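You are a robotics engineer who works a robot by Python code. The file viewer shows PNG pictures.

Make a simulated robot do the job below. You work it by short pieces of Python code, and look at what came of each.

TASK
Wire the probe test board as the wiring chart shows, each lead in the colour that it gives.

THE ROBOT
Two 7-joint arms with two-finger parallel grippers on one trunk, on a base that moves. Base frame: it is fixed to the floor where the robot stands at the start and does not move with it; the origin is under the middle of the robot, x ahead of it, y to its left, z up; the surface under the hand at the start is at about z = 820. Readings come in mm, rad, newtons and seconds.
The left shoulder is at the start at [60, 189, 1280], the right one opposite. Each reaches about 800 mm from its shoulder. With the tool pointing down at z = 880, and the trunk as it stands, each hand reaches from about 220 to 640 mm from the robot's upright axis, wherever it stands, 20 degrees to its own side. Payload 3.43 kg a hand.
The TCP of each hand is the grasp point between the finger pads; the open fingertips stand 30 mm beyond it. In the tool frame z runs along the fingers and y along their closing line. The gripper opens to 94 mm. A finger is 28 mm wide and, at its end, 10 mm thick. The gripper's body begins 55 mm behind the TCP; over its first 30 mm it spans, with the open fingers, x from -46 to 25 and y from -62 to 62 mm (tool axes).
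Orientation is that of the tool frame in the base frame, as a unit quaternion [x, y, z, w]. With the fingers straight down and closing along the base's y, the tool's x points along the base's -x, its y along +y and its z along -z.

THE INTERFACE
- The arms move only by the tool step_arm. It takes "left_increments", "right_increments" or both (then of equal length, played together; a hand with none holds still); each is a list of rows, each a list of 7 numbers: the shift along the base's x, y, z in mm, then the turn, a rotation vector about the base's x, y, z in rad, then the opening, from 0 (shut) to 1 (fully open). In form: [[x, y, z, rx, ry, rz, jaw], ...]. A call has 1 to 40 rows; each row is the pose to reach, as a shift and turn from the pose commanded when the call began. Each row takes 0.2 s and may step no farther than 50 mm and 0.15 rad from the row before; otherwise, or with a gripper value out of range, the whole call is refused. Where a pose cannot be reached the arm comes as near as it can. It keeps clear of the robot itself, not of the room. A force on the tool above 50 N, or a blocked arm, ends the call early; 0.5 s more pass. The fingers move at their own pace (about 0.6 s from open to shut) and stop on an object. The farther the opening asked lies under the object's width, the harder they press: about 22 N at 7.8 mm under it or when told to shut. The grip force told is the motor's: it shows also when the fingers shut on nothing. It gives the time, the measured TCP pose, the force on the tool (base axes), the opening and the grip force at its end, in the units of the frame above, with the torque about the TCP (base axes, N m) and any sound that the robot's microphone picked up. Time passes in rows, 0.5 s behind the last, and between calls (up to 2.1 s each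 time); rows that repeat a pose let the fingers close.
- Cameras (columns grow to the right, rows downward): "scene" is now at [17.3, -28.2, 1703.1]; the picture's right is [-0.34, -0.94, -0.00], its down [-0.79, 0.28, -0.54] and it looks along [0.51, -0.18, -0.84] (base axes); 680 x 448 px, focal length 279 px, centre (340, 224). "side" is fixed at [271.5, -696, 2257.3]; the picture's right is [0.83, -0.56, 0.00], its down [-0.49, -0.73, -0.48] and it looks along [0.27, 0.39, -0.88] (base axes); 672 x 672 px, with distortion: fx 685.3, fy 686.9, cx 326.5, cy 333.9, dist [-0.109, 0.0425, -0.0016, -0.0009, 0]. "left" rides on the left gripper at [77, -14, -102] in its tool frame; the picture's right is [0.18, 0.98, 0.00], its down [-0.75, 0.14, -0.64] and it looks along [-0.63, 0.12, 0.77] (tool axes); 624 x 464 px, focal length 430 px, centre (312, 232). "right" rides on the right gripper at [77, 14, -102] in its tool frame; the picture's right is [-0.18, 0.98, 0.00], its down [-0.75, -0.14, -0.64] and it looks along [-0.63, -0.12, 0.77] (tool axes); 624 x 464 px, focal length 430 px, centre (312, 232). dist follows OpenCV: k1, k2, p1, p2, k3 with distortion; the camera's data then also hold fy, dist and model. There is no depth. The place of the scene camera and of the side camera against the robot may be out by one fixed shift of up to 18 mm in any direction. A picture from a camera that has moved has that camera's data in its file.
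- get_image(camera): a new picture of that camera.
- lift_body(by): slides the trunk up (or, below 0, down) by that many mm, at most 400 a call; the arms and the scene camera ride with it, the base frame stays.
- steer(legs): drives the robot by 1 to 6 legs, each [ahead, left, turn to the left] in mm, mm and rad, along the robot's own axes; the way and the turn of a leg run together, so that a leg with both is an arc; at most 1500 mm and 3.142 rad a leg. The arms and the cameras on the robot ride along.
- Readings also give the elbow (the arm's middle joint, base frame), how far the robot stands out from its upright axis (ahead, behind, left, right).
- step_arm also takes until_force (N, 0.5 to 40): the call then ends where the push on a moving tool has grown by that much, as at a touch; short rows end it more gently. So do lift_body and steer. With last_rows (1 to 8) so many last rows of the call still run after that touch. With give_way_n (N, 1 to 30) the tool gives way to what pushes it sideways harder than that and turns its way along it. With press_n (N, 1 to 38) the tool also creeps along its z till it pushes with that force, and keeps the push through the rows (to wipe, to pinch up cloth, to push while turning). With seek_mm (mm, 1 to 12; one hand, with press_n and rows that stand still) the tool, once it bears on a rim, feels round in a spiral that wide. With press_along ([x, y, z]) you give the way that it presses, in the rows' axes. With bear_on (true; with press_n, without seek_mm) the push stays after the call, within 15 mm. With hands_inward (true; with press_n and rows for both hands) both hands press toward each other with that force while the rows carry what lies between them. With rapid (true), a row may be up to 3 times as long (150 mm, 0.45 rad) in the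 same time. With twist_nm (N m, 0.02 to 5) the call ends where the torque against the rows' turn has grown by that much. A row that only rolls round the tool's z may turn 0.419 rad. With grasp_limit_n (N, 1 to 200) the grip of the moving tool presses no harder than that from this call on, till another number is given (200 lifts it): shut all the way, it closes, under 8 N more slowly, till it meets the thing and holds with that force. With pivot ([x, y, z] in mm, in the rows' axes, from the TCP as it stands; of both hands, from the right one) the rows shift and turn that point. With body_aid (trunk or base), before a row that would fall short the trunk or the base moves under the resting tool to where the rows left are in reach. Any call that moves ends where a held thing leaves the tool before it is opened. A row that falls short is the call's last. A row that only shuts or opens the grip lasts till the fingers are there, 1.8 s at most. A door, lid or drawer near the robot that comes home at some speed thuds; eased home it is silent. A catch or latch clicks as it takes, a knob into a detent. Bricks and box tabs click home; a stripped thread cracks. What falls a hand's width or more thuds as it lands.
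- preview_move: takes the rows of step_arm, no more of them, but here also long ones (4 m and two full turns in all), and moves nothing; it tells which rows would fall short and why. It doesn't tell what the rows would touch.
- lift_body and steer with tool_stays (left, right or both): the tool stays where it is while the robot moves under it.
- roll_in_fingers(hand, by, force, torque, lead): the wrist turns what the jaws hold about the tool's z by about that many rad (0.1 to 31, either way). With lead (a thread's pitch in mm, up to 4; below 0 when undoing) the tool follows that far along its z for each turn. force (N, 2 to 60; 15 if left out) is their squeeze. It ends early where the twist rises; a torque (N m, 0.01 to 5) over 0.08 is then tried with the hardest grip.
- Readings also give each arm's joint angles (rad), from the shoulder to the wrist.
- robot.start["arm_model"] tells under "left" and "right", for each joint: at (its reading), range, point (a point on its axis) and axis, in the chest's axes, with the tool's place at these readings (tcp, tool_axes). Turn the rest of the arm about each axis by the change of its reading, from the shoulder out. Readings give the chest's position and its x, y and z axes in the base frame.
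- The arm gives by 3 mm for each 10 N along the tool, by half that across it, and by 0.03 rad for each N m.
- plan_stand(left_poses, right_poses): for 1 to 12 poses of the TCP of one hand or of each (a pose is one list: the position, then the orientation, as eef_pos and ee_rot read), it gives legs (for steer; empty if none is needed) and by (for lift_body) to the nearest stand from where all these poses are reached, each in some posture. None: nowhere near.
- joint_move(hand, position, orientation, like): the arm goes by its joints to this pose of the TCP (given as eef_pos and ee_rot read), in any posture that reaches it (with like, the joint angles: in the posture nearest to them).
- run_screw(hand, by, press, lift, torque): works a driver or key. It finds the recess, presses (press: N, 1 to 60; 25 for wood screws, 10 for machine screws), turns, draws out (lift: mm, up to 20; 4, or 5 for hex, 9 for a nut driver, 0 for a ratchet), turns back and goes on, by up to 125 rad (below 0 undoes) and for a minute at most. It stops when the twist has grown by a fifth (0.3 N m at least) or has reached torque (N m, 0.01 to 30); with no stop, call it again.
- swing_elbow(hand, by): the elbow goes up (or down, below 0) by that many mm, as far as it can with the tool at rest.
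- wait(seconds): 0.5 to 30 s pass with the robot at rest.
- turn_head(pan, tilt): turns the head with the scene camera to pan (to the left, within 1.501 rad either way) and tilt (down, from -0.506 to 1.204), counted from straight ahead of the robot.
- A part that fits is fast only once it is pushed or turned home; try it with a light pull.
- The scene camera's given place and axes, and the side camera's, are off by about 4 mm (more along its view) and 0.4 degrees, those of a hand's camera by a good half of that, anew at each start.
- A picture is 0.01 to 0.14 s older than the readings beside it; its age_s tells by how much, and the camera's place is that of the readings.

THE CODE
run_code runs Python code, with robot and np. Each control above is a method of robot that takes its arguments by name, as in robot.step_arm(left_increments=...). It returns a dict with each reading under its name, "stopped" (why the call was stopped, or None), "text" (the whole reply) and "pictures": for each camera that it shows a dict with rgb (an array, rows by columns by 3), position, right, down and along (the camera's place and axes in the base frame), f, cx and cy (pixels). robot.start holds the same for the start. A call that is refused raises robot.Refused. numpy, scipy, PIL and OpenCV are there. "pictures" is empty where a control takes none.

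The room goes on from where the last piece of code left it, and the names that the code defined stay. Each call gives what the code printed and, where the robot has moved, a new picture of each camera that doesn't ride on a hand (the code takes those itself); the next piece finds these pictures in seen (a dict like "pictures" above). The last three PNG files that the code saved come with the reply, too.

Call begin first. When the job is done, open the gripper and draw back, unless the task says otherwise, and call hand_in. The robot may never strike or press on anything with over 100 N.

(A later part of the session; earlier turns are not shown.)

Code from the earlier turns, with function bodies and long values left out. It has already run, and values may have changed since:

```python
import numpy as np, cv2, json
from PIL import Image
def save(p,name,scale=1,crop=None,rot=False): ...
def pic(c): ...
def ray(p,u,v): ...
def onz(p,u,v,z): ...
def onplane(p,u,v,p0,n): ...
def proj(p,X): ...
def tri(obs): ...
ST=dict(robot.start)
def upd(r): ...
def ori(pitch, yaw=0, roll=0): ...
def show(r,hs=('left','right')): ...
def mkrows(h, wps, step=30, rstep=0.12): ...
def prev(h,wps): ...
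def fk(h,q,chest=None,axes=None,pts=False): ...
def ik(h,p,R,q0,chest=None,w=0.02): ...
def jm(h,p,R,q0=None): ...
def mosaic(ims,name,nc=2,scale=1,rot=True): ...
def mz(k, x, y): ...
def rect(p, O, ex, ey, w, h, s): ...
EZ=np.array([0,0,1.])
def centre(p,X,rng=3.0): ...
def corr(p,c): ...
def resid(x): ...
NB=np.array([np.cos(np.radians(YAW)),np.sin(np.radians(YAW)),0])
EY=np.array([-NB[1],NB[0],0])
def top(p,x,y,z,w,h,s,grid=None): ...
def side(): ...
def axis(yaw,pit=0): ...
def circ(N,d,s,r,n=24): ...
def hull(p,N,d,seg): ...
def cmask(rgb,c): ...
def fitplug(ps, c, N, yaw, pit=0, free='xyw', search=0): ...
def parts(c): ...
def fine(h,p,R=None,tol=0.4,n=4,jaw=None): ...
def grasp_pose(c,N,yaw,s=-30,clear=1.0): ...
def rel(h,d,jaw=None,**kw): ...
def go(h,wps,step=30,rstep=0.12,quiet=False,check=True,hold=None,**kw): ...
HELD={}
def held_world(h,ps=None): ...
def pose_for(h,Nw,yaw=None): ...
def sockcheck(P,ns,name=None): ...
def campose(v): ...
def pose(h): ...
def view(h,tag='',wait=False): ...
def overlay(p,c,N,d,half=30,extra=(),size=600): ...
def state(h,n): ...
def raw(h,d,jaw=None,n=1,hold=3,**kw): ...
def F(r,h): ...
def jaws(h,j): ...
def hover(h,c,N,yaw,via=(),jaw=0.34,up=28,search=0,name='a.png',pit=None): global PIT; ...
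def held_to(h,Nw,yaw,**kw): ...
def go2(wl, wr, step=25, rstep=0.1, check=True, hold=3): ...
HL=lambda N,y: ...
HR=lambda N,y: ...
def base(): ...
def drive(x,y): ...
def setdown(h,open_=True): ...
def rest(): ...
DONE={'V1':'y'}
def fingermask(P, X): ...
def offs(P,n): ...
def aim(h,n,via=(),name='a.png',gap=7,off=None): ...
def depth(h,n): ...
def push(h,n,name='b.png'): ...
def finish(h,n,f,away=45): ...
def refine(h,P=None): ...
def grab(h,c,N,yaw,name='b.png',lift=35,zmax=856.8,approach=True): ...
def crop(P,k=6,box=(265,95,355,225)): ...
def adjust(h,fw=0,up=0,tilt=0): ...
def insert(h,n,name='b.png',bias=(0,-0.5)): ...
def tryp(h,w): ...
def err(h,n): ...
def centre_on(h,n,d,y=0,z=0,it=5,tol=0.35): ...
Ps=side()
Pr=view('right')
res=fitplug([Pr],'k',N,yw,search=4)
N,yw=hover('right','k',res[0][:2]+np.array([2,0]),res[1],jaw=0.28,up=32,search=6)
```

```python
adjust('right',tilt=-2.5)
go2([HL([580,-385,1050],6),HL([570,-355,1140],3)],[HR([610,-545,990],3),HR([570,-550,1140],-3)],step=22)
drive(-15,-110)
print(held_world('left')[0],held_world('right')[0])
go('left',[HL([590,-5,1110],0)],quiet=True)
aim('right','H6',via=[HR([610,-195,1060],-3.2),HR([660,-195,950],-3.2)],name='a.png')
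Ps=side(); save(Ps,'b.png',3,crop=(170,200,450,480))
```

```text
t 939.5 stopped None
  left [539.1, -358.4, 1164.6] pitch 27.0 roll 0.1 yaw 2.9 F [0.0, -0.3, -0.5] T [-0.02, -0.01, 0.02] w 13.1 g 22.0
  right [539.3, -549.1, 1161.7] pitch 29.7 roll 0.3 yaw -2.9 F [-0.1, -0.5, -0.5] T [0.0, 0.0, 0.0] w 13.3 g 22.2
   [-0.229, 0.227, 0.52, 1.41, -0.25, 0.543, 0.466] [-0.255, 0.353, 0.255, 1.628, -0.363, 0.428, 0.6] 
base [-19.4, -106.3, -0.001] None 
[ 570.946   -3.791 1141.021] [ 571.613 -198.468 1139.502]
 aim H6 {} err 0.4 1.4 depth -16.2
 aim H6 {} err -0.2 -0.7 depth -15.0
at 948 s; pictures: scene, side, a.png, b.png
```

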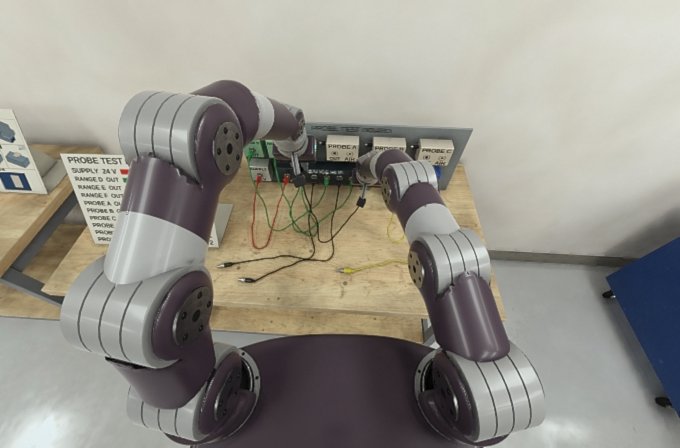

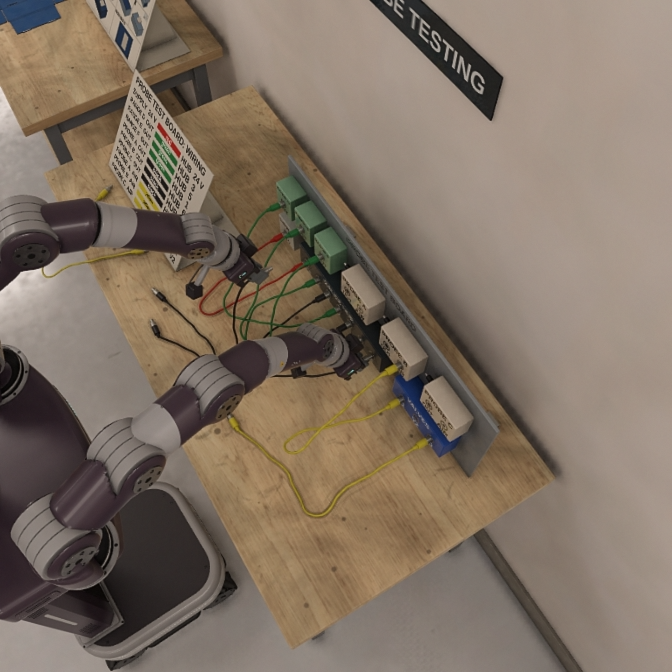

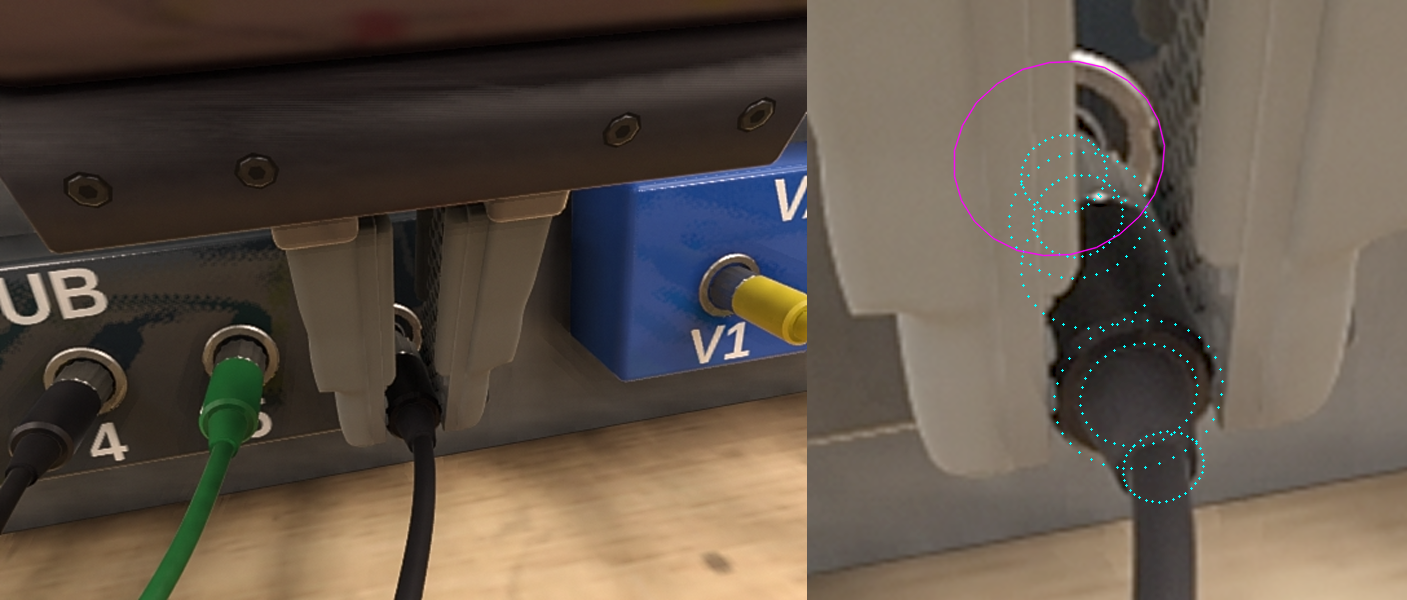

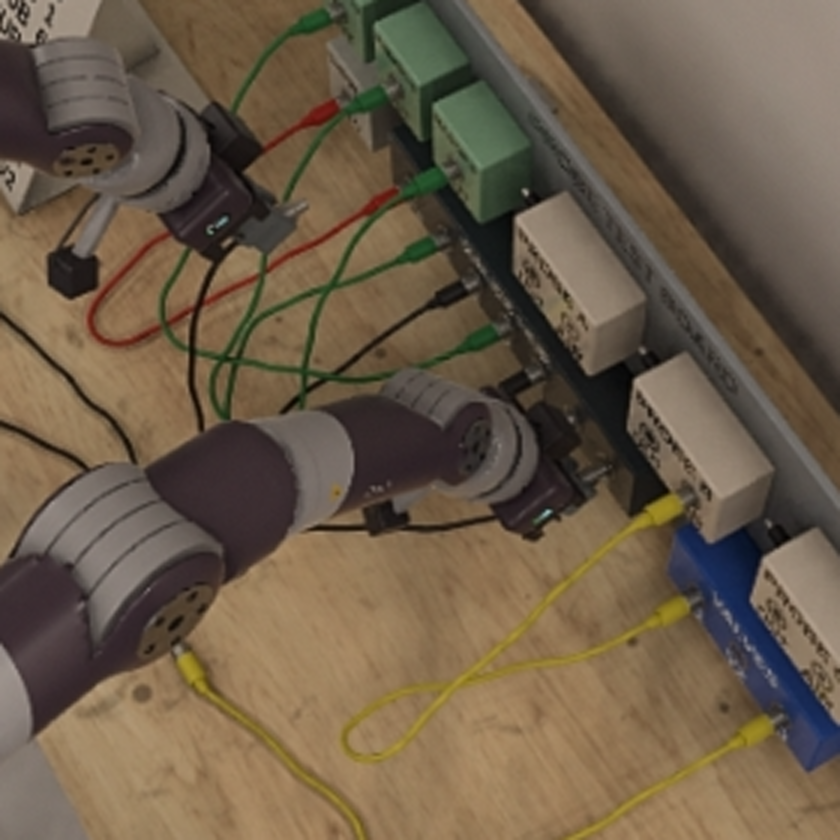

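```python
def gentle(h,n,dist=14,f=7):
    r=raw(h,list(dist*NB),n=max(3,int(dist/1.5)),hold=1,until_force=f)
    hd=r.get('heard')
    upd(robot.wait(seconds=.5))
    print(state(h,n),ST[h+'_ft_force'],'stopped' if r['stopped'] else '',hd)
    return hd
raw('right',list(0.5*EZ),n=1,hold=2)
gentle('right','H6',13,7)
Pr=view('right')
im=np.ascontiguousarray(cv2.resize(Pr['rgb'],None,fx=5,fy=5,interpolation=cv2.INTER_CUBIC))[::-1,::-1]
Image.fromarray(np.ascontiguousarray(im[900:1900,600:2400])).save('a.png')
```

```text
depth -8.8 y 0.6 z 1.0 [0.0, 1.0, -1.2] stopped None
at 952 s; pictures: scene, side, a.png
```

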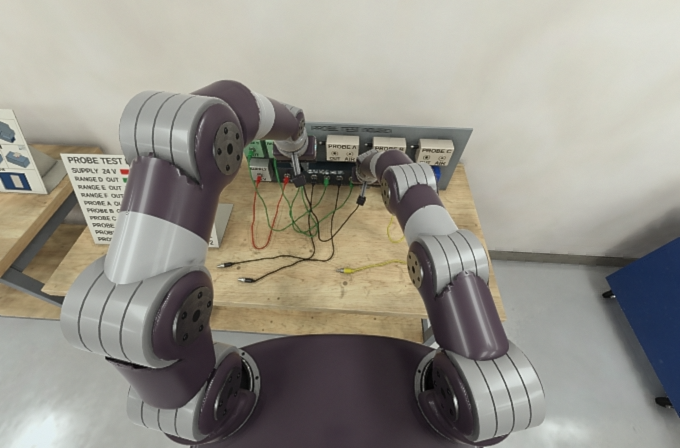

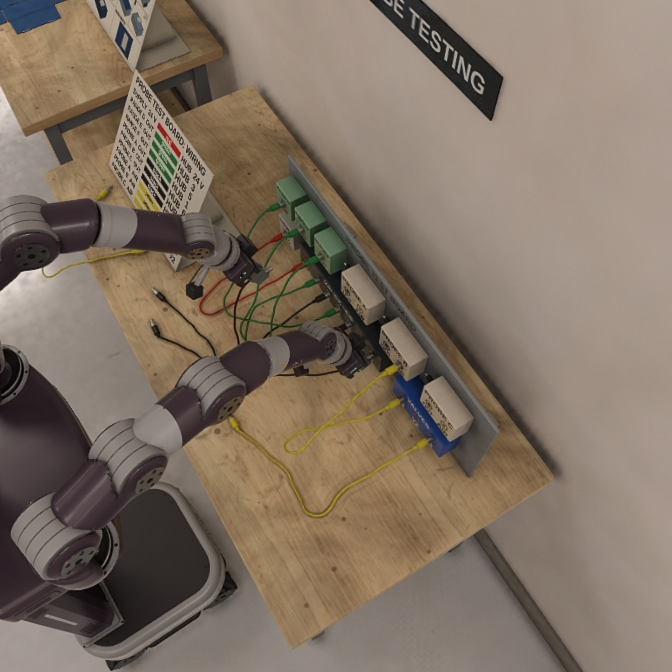

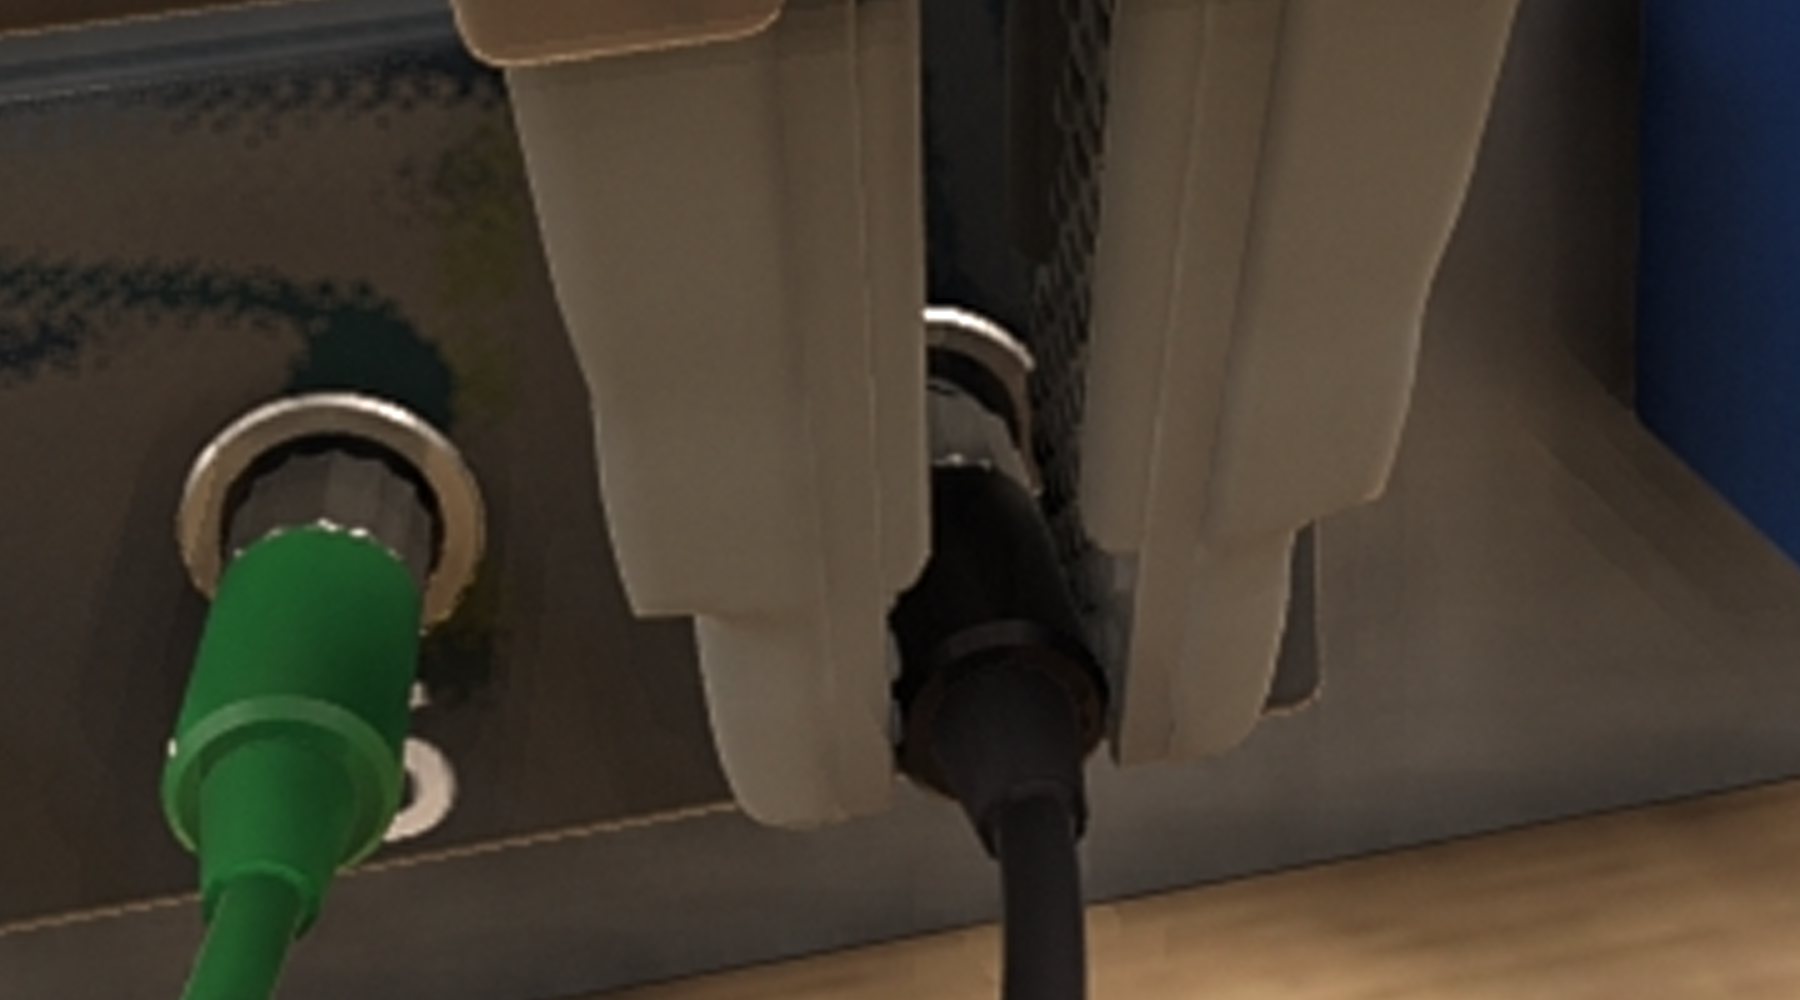

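```python
hd=gentle('right','H6',12,20)
if hd and 'snap' in str(hd):
    finish('right','H6',F(upd(robot.wait(seconds=.5)),'right'))
print(DONE)
Pr=view('right'); save(Pr,'a.png',2,rot=True)
```

```text
HEARD snap
depth -2.3 y 0.9 z 1.2 [-13.3, 1.5, 3.4]  snap
 pull 3.6 N depth -1.8 -> -1.7
{'V1': 'y', 'H4': 'k', 'H2': 'k', 'H1': 'g', 'F': 'g', 'S': 'r', 'H24': 'r', 'H3': 'g', 'D': 'g', 'Ba': 'y', 'V3': 'y', 'H5': 'g', 'E': 'g', 'H6': 'k'}
at 961 s; pictures: scene, side, a.png
```

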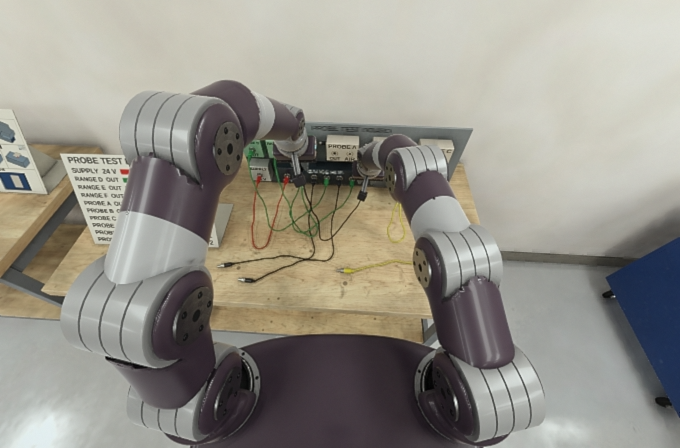

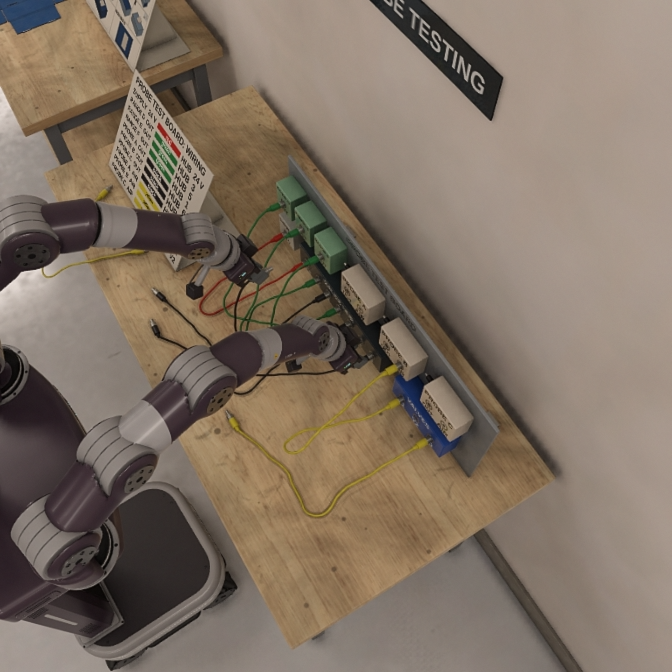

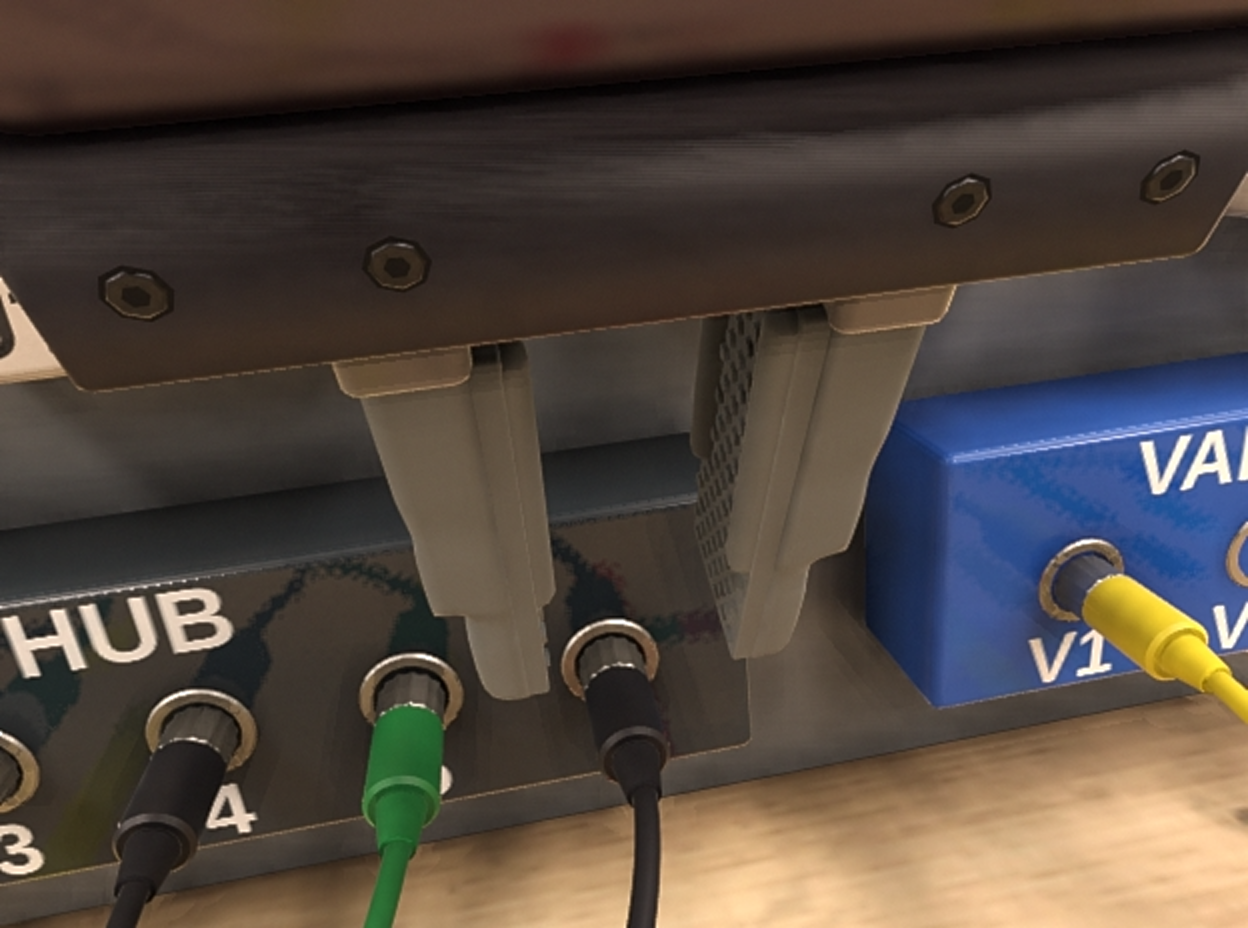

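```python
p,R=pose('right')
go('right',[(p+np.array([-30,0,50]),R,0.32),(np.array([600,-200,1110.]),ori(25,0),0.3),(np.array([570,-330,1150.]),ori(24,0),0.3)],quiet=True)
aim('left','Ao',via=[HL([630,-70,1095],-3.2),HL([680,-87,1040],-3.2)],name='a.png')
Ps=side(); save(Ps,'b.png',3,crop=(170,200,450,480))
```

```text
aim Ao {'Aa': [0.7, 0.5, 0.1]} err 0.3 1.6 depth -16.1
 aim Ao {'Aa': [0.3, 0.8, 0.1]} err 0.3 0.4 depth -15.6
at 968 s; pictures: scene, side, a.png, b.png
```

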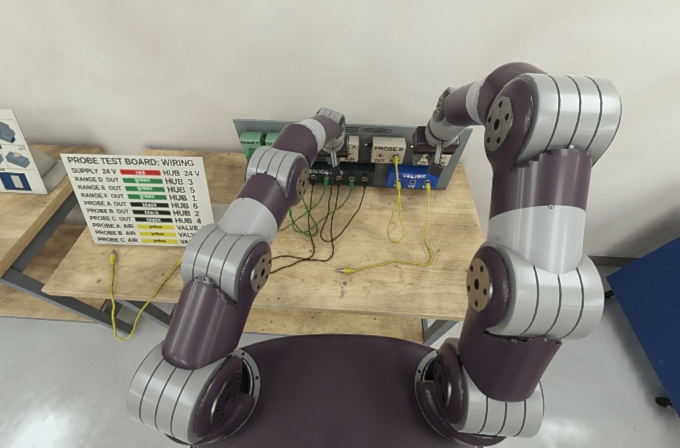

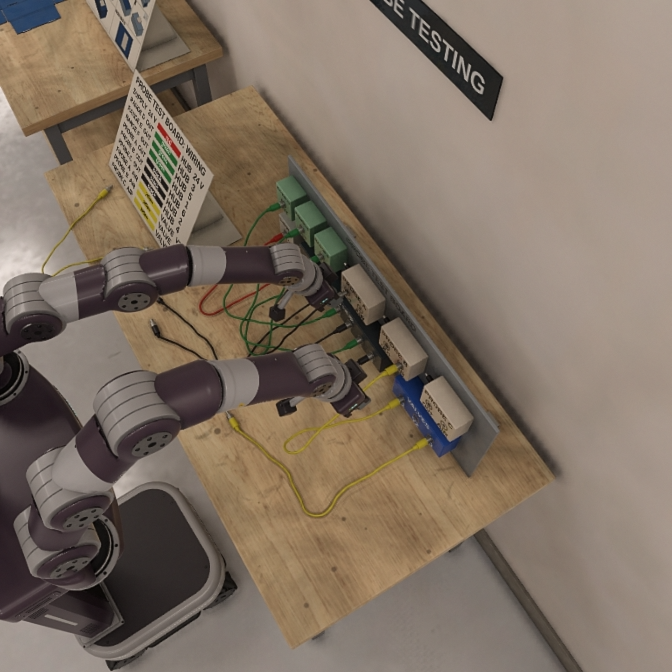

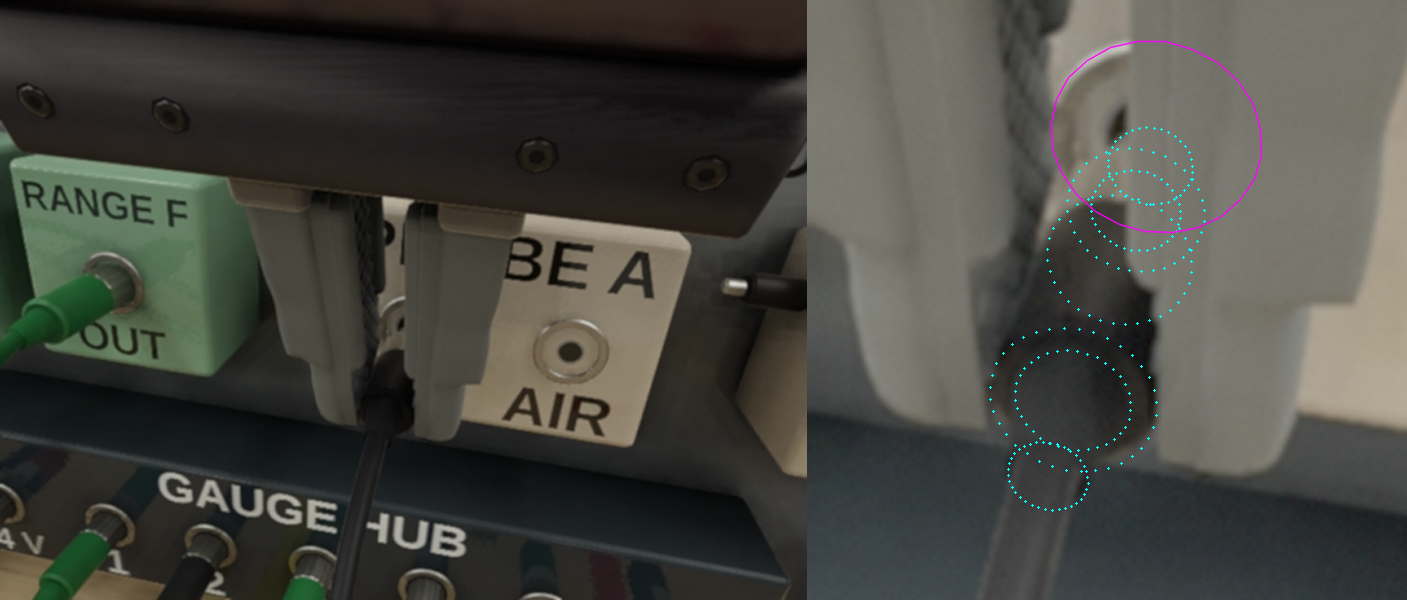

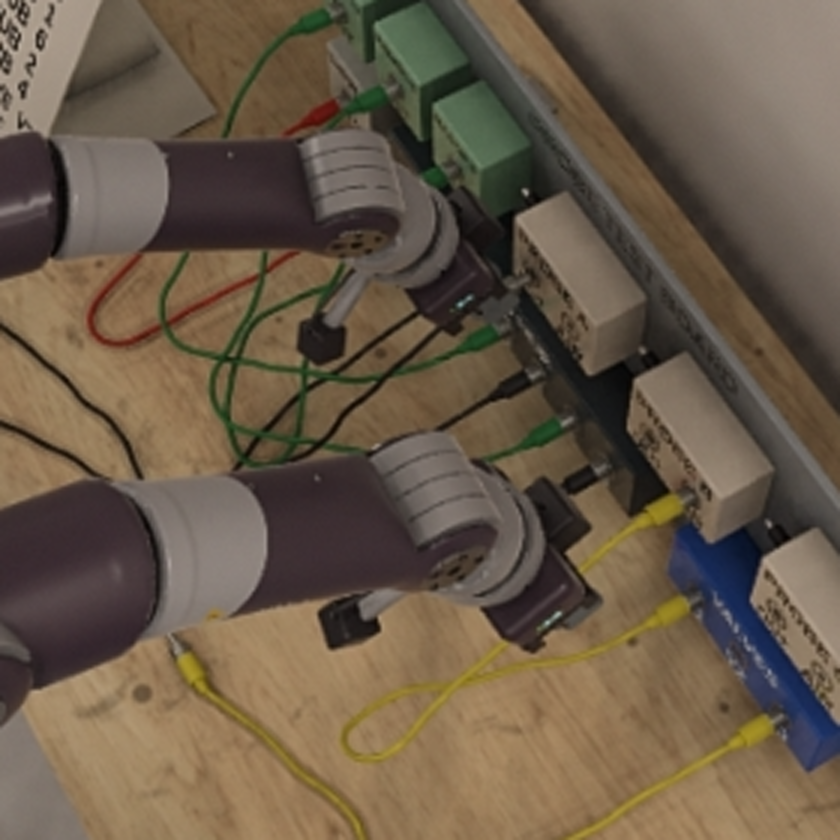

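```python
insert('left','Ao',name='a.png',bias=(0.3,0.2))
print(DONE)
```

```text
seat shift -1.2
 stage1 depth -8.7 y 1.4 z 2.1 stopped [-2.1, -0.7, -0.2]
 stage1 depth -9.0 y 1.6 z 0.6 stopped [-0.9, 1.9, 3.1]
 stage1 depth -8.6 y 1.5 z 0.7 stopped [-2.4, 2.2, -3.2]
 stage1 depth -8.1 y 1.6 z 0.5 stopped [-2.1, -1.3, 0.8]
 stage1 depth -8.9 y 0.2 z 2.3 stopped [-0.1, 3.0, 0.0]
Traceback (most recent call last):
  File "code125", line 1, in <module>
    insert('left','Ao',name='a.png',bias=(0.3,0.2))
    ~~~~~~^^^^^^^^^^^^^^^^^^^^^^^^^^^^^^^^^^^^^^^^^
  File "code85", line 5, in insert
    if o is None: raise RuntimeError('hole not found')
                  ^^^^^^^^^^^^^^^^^^^^^^^^^^^^^^^^^^^^
RuntimeError: hole not found
at 986 s; pictures: scene, side, a.png
```

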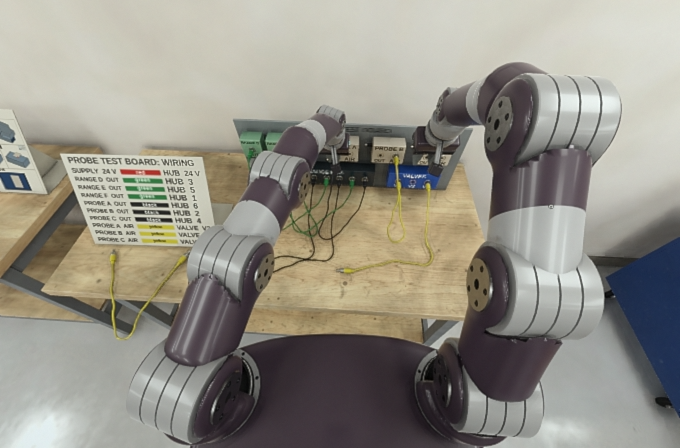

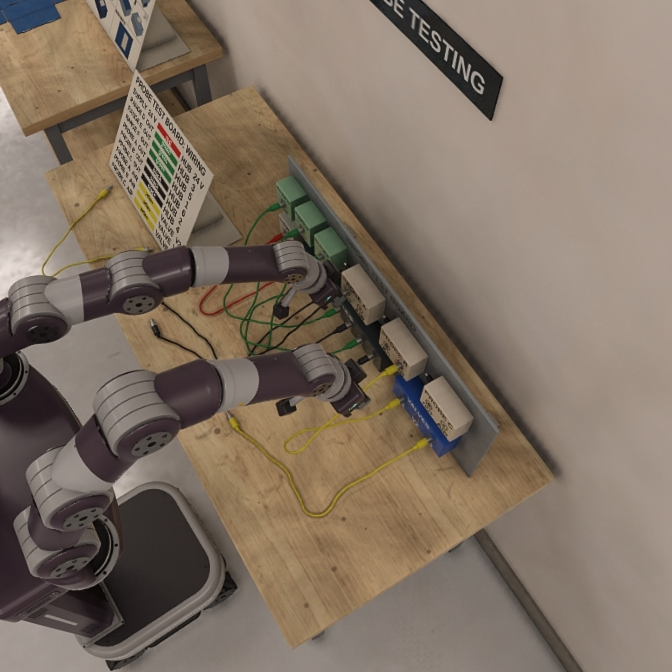

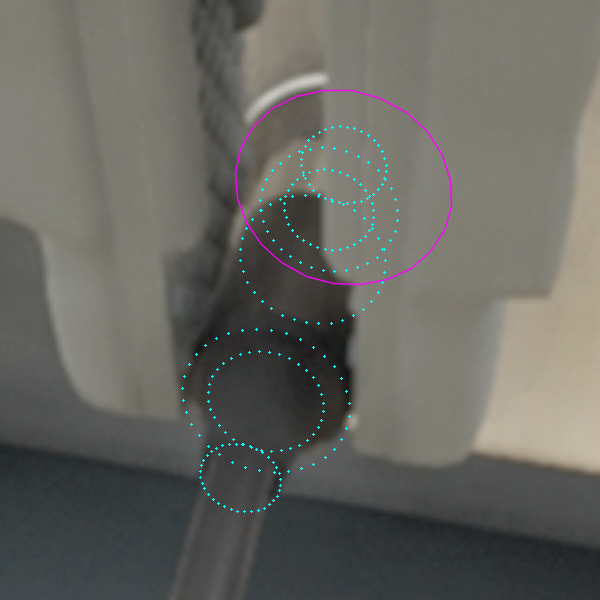

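```python
raw('left',list(1.8*EY),n=1,hold=3)
print(state('left','Ao'),ST['left_ft_force'])
hd=gentle('left','Ao',12,20)
if hd and 'snap' in str(hd):
    finish('left','Ao',F(upd(robot.wait(seconds=.5)),'left'))
print(DONE)
Pl=view('left'); save(Pl,'a.png',2,rot=True)
```

```text
depth -8.9 y 0.2 z 0.6 [0.6, 1.7, 2.5]
   HEARD snap
depth -3.2 y 1.5 z 1.0 [-12.4, 3.5, 3.2]  snap
 pull 6.9 N depth -3.4 -> -2.8
{'V1': 'y', 'H4': 'k', 'H2': 'k', 'H1': 'g', 'F': 'g', 'S': 'r', 'H24': 'r', 'H3': 'g', 'D': 'g', 'Ba': 'y', 'V3': 'y', 'H5': 'g', 'E': 'g', 'H6': 'k', 'Ao': 'k'}
at 996 s; pictures: scene, side, a.png
```

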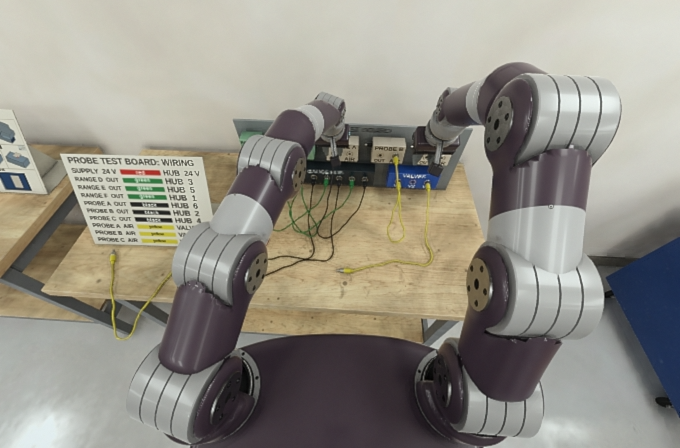

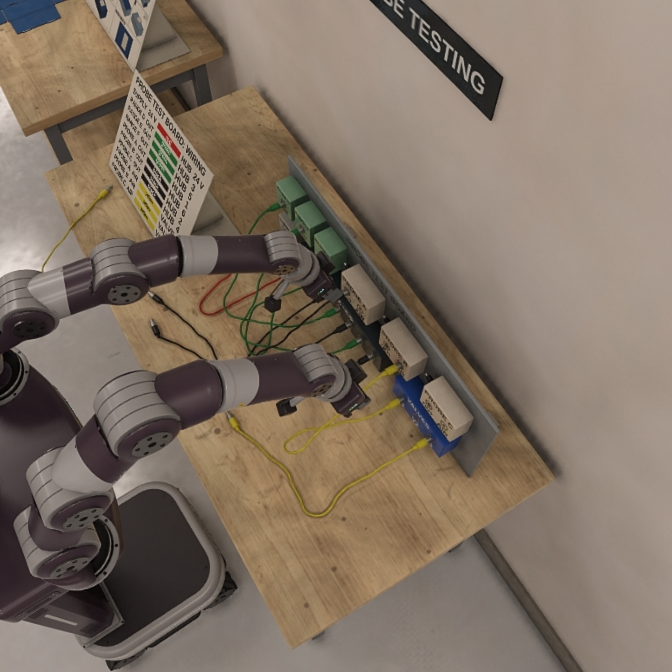

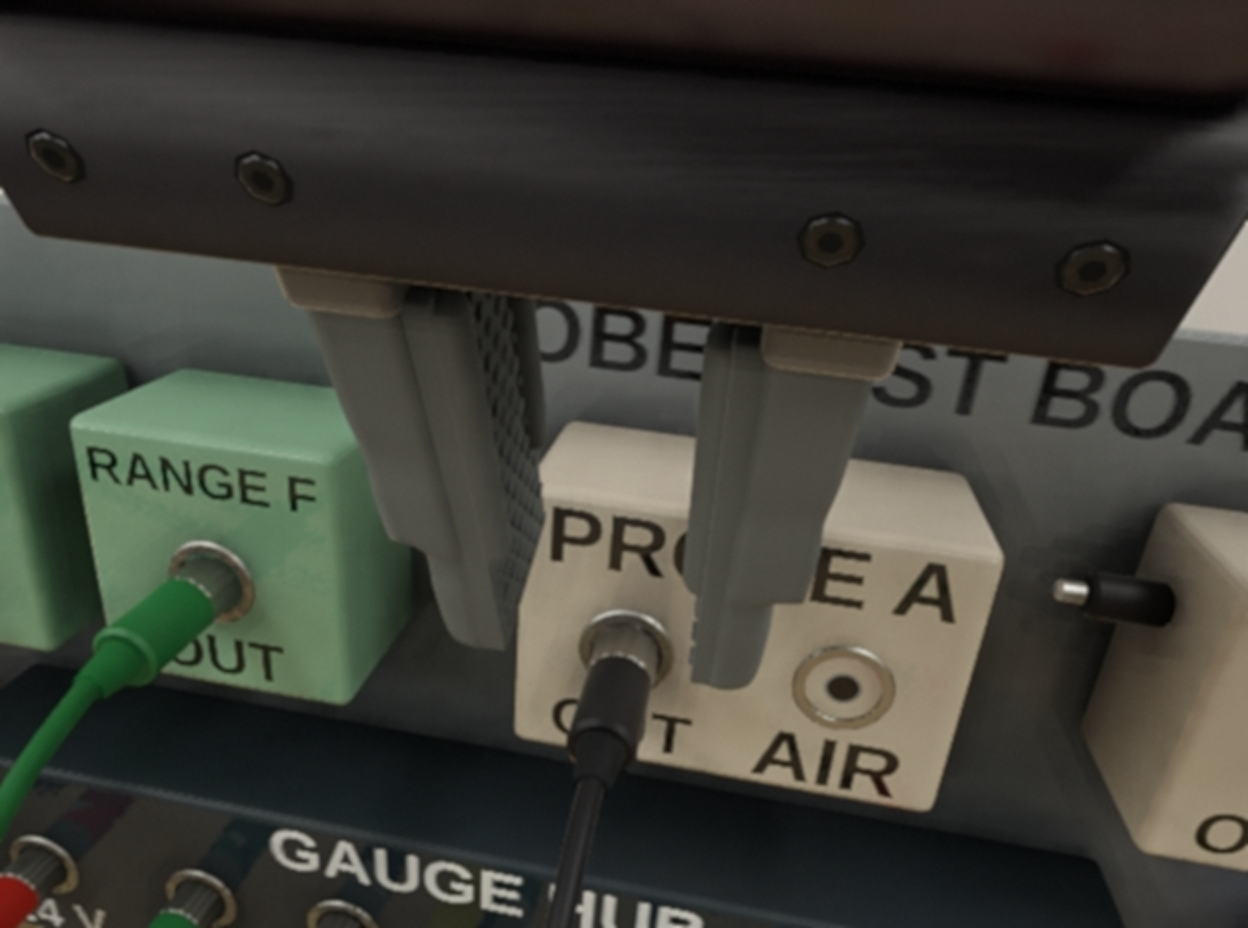

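```python
p,R=pose('left')
go('left',[(p+np.array([-40,0,40]),R,0.32),(np.array([580,40,1170.]),ori(24,0),0.3)],quiet=True)
drive(-190,-100)
print(pose('left')[0],pose('right')[0])
drive(-190,460)
print(pose('left')[0],pose('right')[0])
Ps=side()
im=top(Ps,420,450,829,400,560,1.6,grid=50); Image.fromarray(im).save('a.png')
Pl=view('left'); save(Pl,'b.png',1.5,rot=True)
```

```text
base [-184.7, -102.5, 0.005] None 
[ 411.171   46.667 1171.653] [ 399.165 -320.317 1150.494]
base [-189.4, 462.3, -0.004] None 
[ 408.566  603.76  1171.546] [ 393.747  237.042 1150.024]
at 1004 s; pictures: scene, side, a.png, b.png
```

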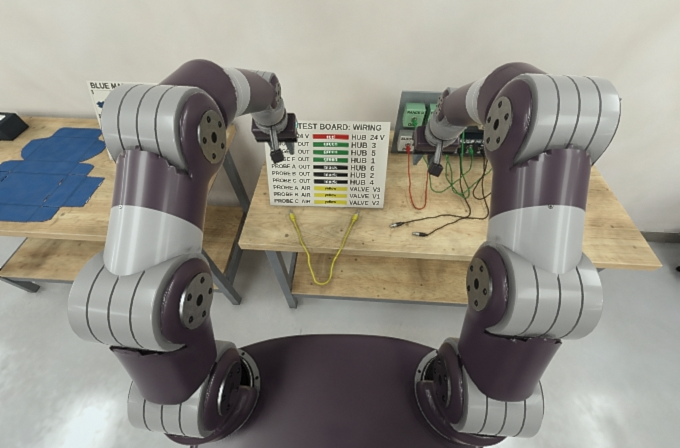

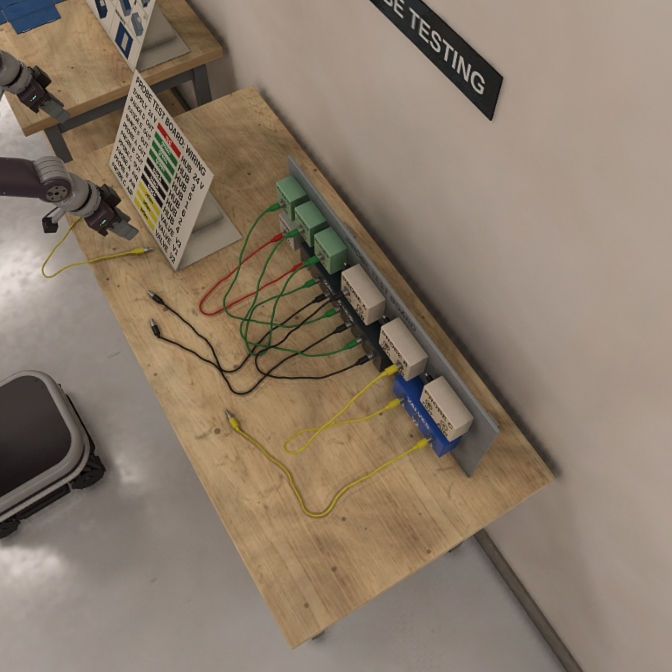

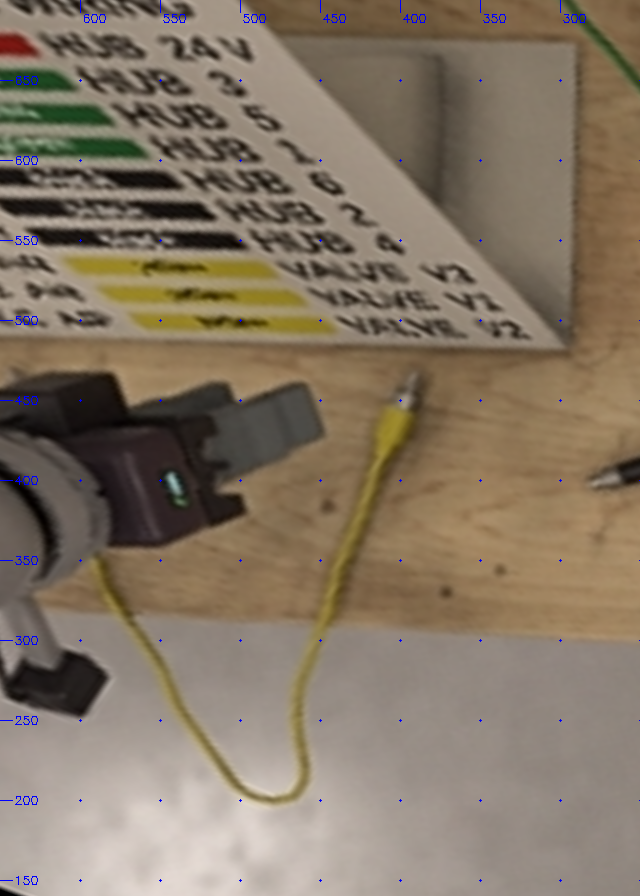

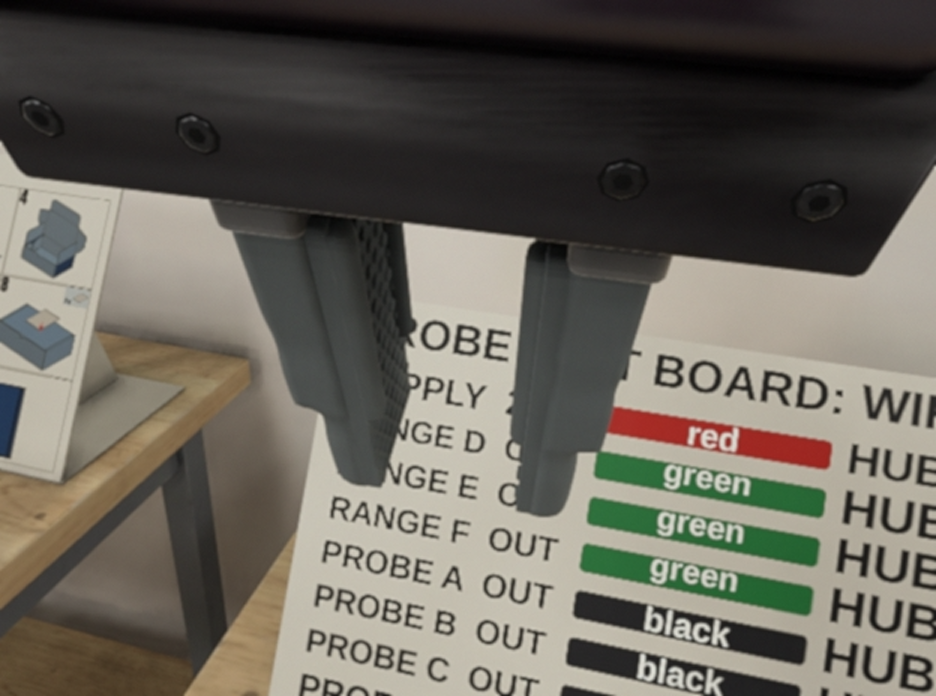

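```python
Nl,ywl=hover('left','y',(453,636),21,via=[(np.array([410,620,1000.]),ori(26,12),0.3)],jaw=0.3,up=32,search=8,name='a.png')
Nr,ywr=hover('right','y',(451,396),-23,via=[(np.array([410,380,1000.]),ori(26,-12),0.3)],jaw=0.3,up=32,search=8,name='b.png')
```

```text
left plug [453.9 636.3 829.4] yaw 21.4 score 233 [-0.131, 0.845, 0.885, 0.771, -0.792, 0.307, 1.218]
right plug [452.8 394.6 829.4] yaw -22.8 score 235 [-0.374, 1.054, 0.527, 0.897, -0.838, 0.449, 1.499]
at 1009 s; pictures: scene, side, a.png, b.png
```

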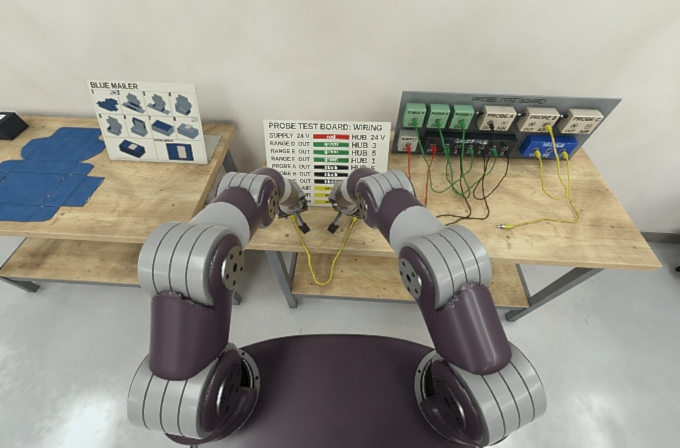

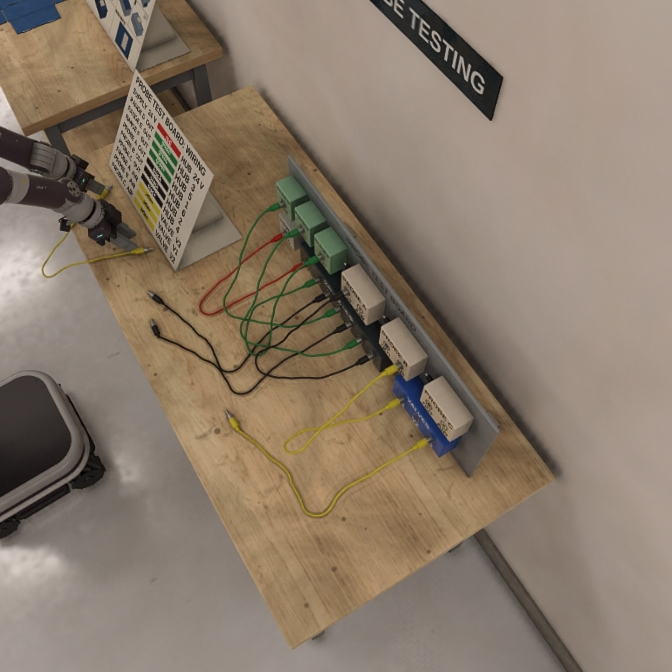

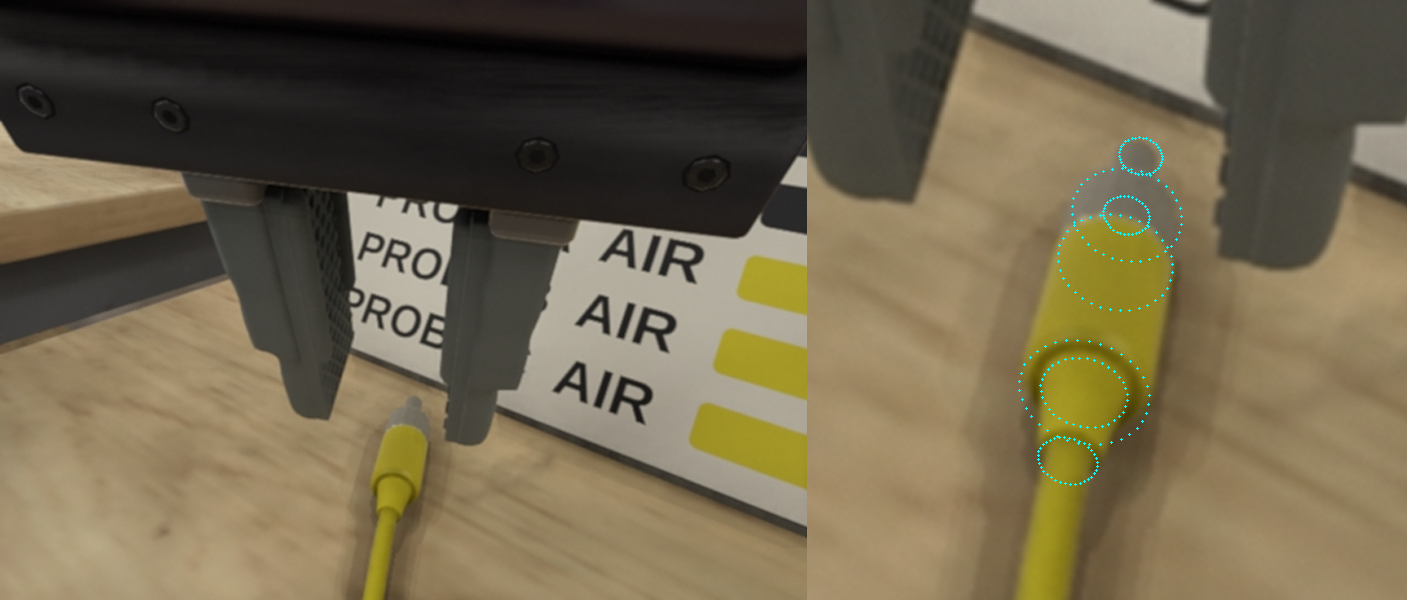

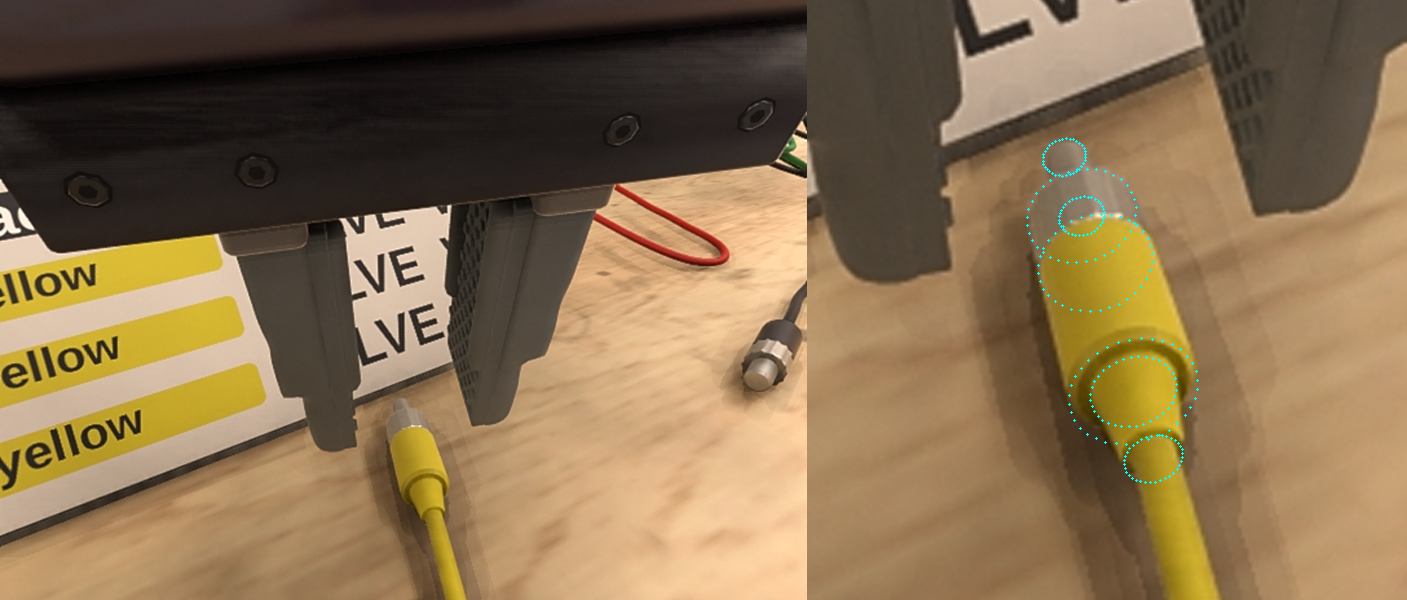

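```python
grab('left','y',Nl,ywl,name='a.png',lift=4)
Pr=view('right')
res=fitplug([Pr],'y',Nr,ywr,search=0); print(res)
assert np.linalg.norm(res[0]-Nr)<4
grab('right','y',res[0],res[1],name='b.png',lift=20)
print(HELD)
```

```text
touch z 852.7 stopped [0.2, 0.2, -0.4]
width 13.4 fw 30.8 down 24.0
 seat shift 0.6
(array([451.994, 394.895, 829.4  ]), np.float64(-22.615265160134427), 0, np.float64(240.67351947081846))
touch z 854.0 stopped [-2.3, 1.2, 1.8]
width 13.5 fw 31.8 down 24.7
 seat shift -0.0
{'right': {'c': 'y', 'N': array([-17.165,   0.   ,  36.596]), 'd': array([-0.892,  0.   ,  0.452])}, 'left': {'c': 'y', 'N': array([-16.903,   0.   ,  35.872]), 'd': array([-0.89 ,  0.   ,  0.456])}}
at 1025 s; pictures: scene, side, a.png, b.png
```

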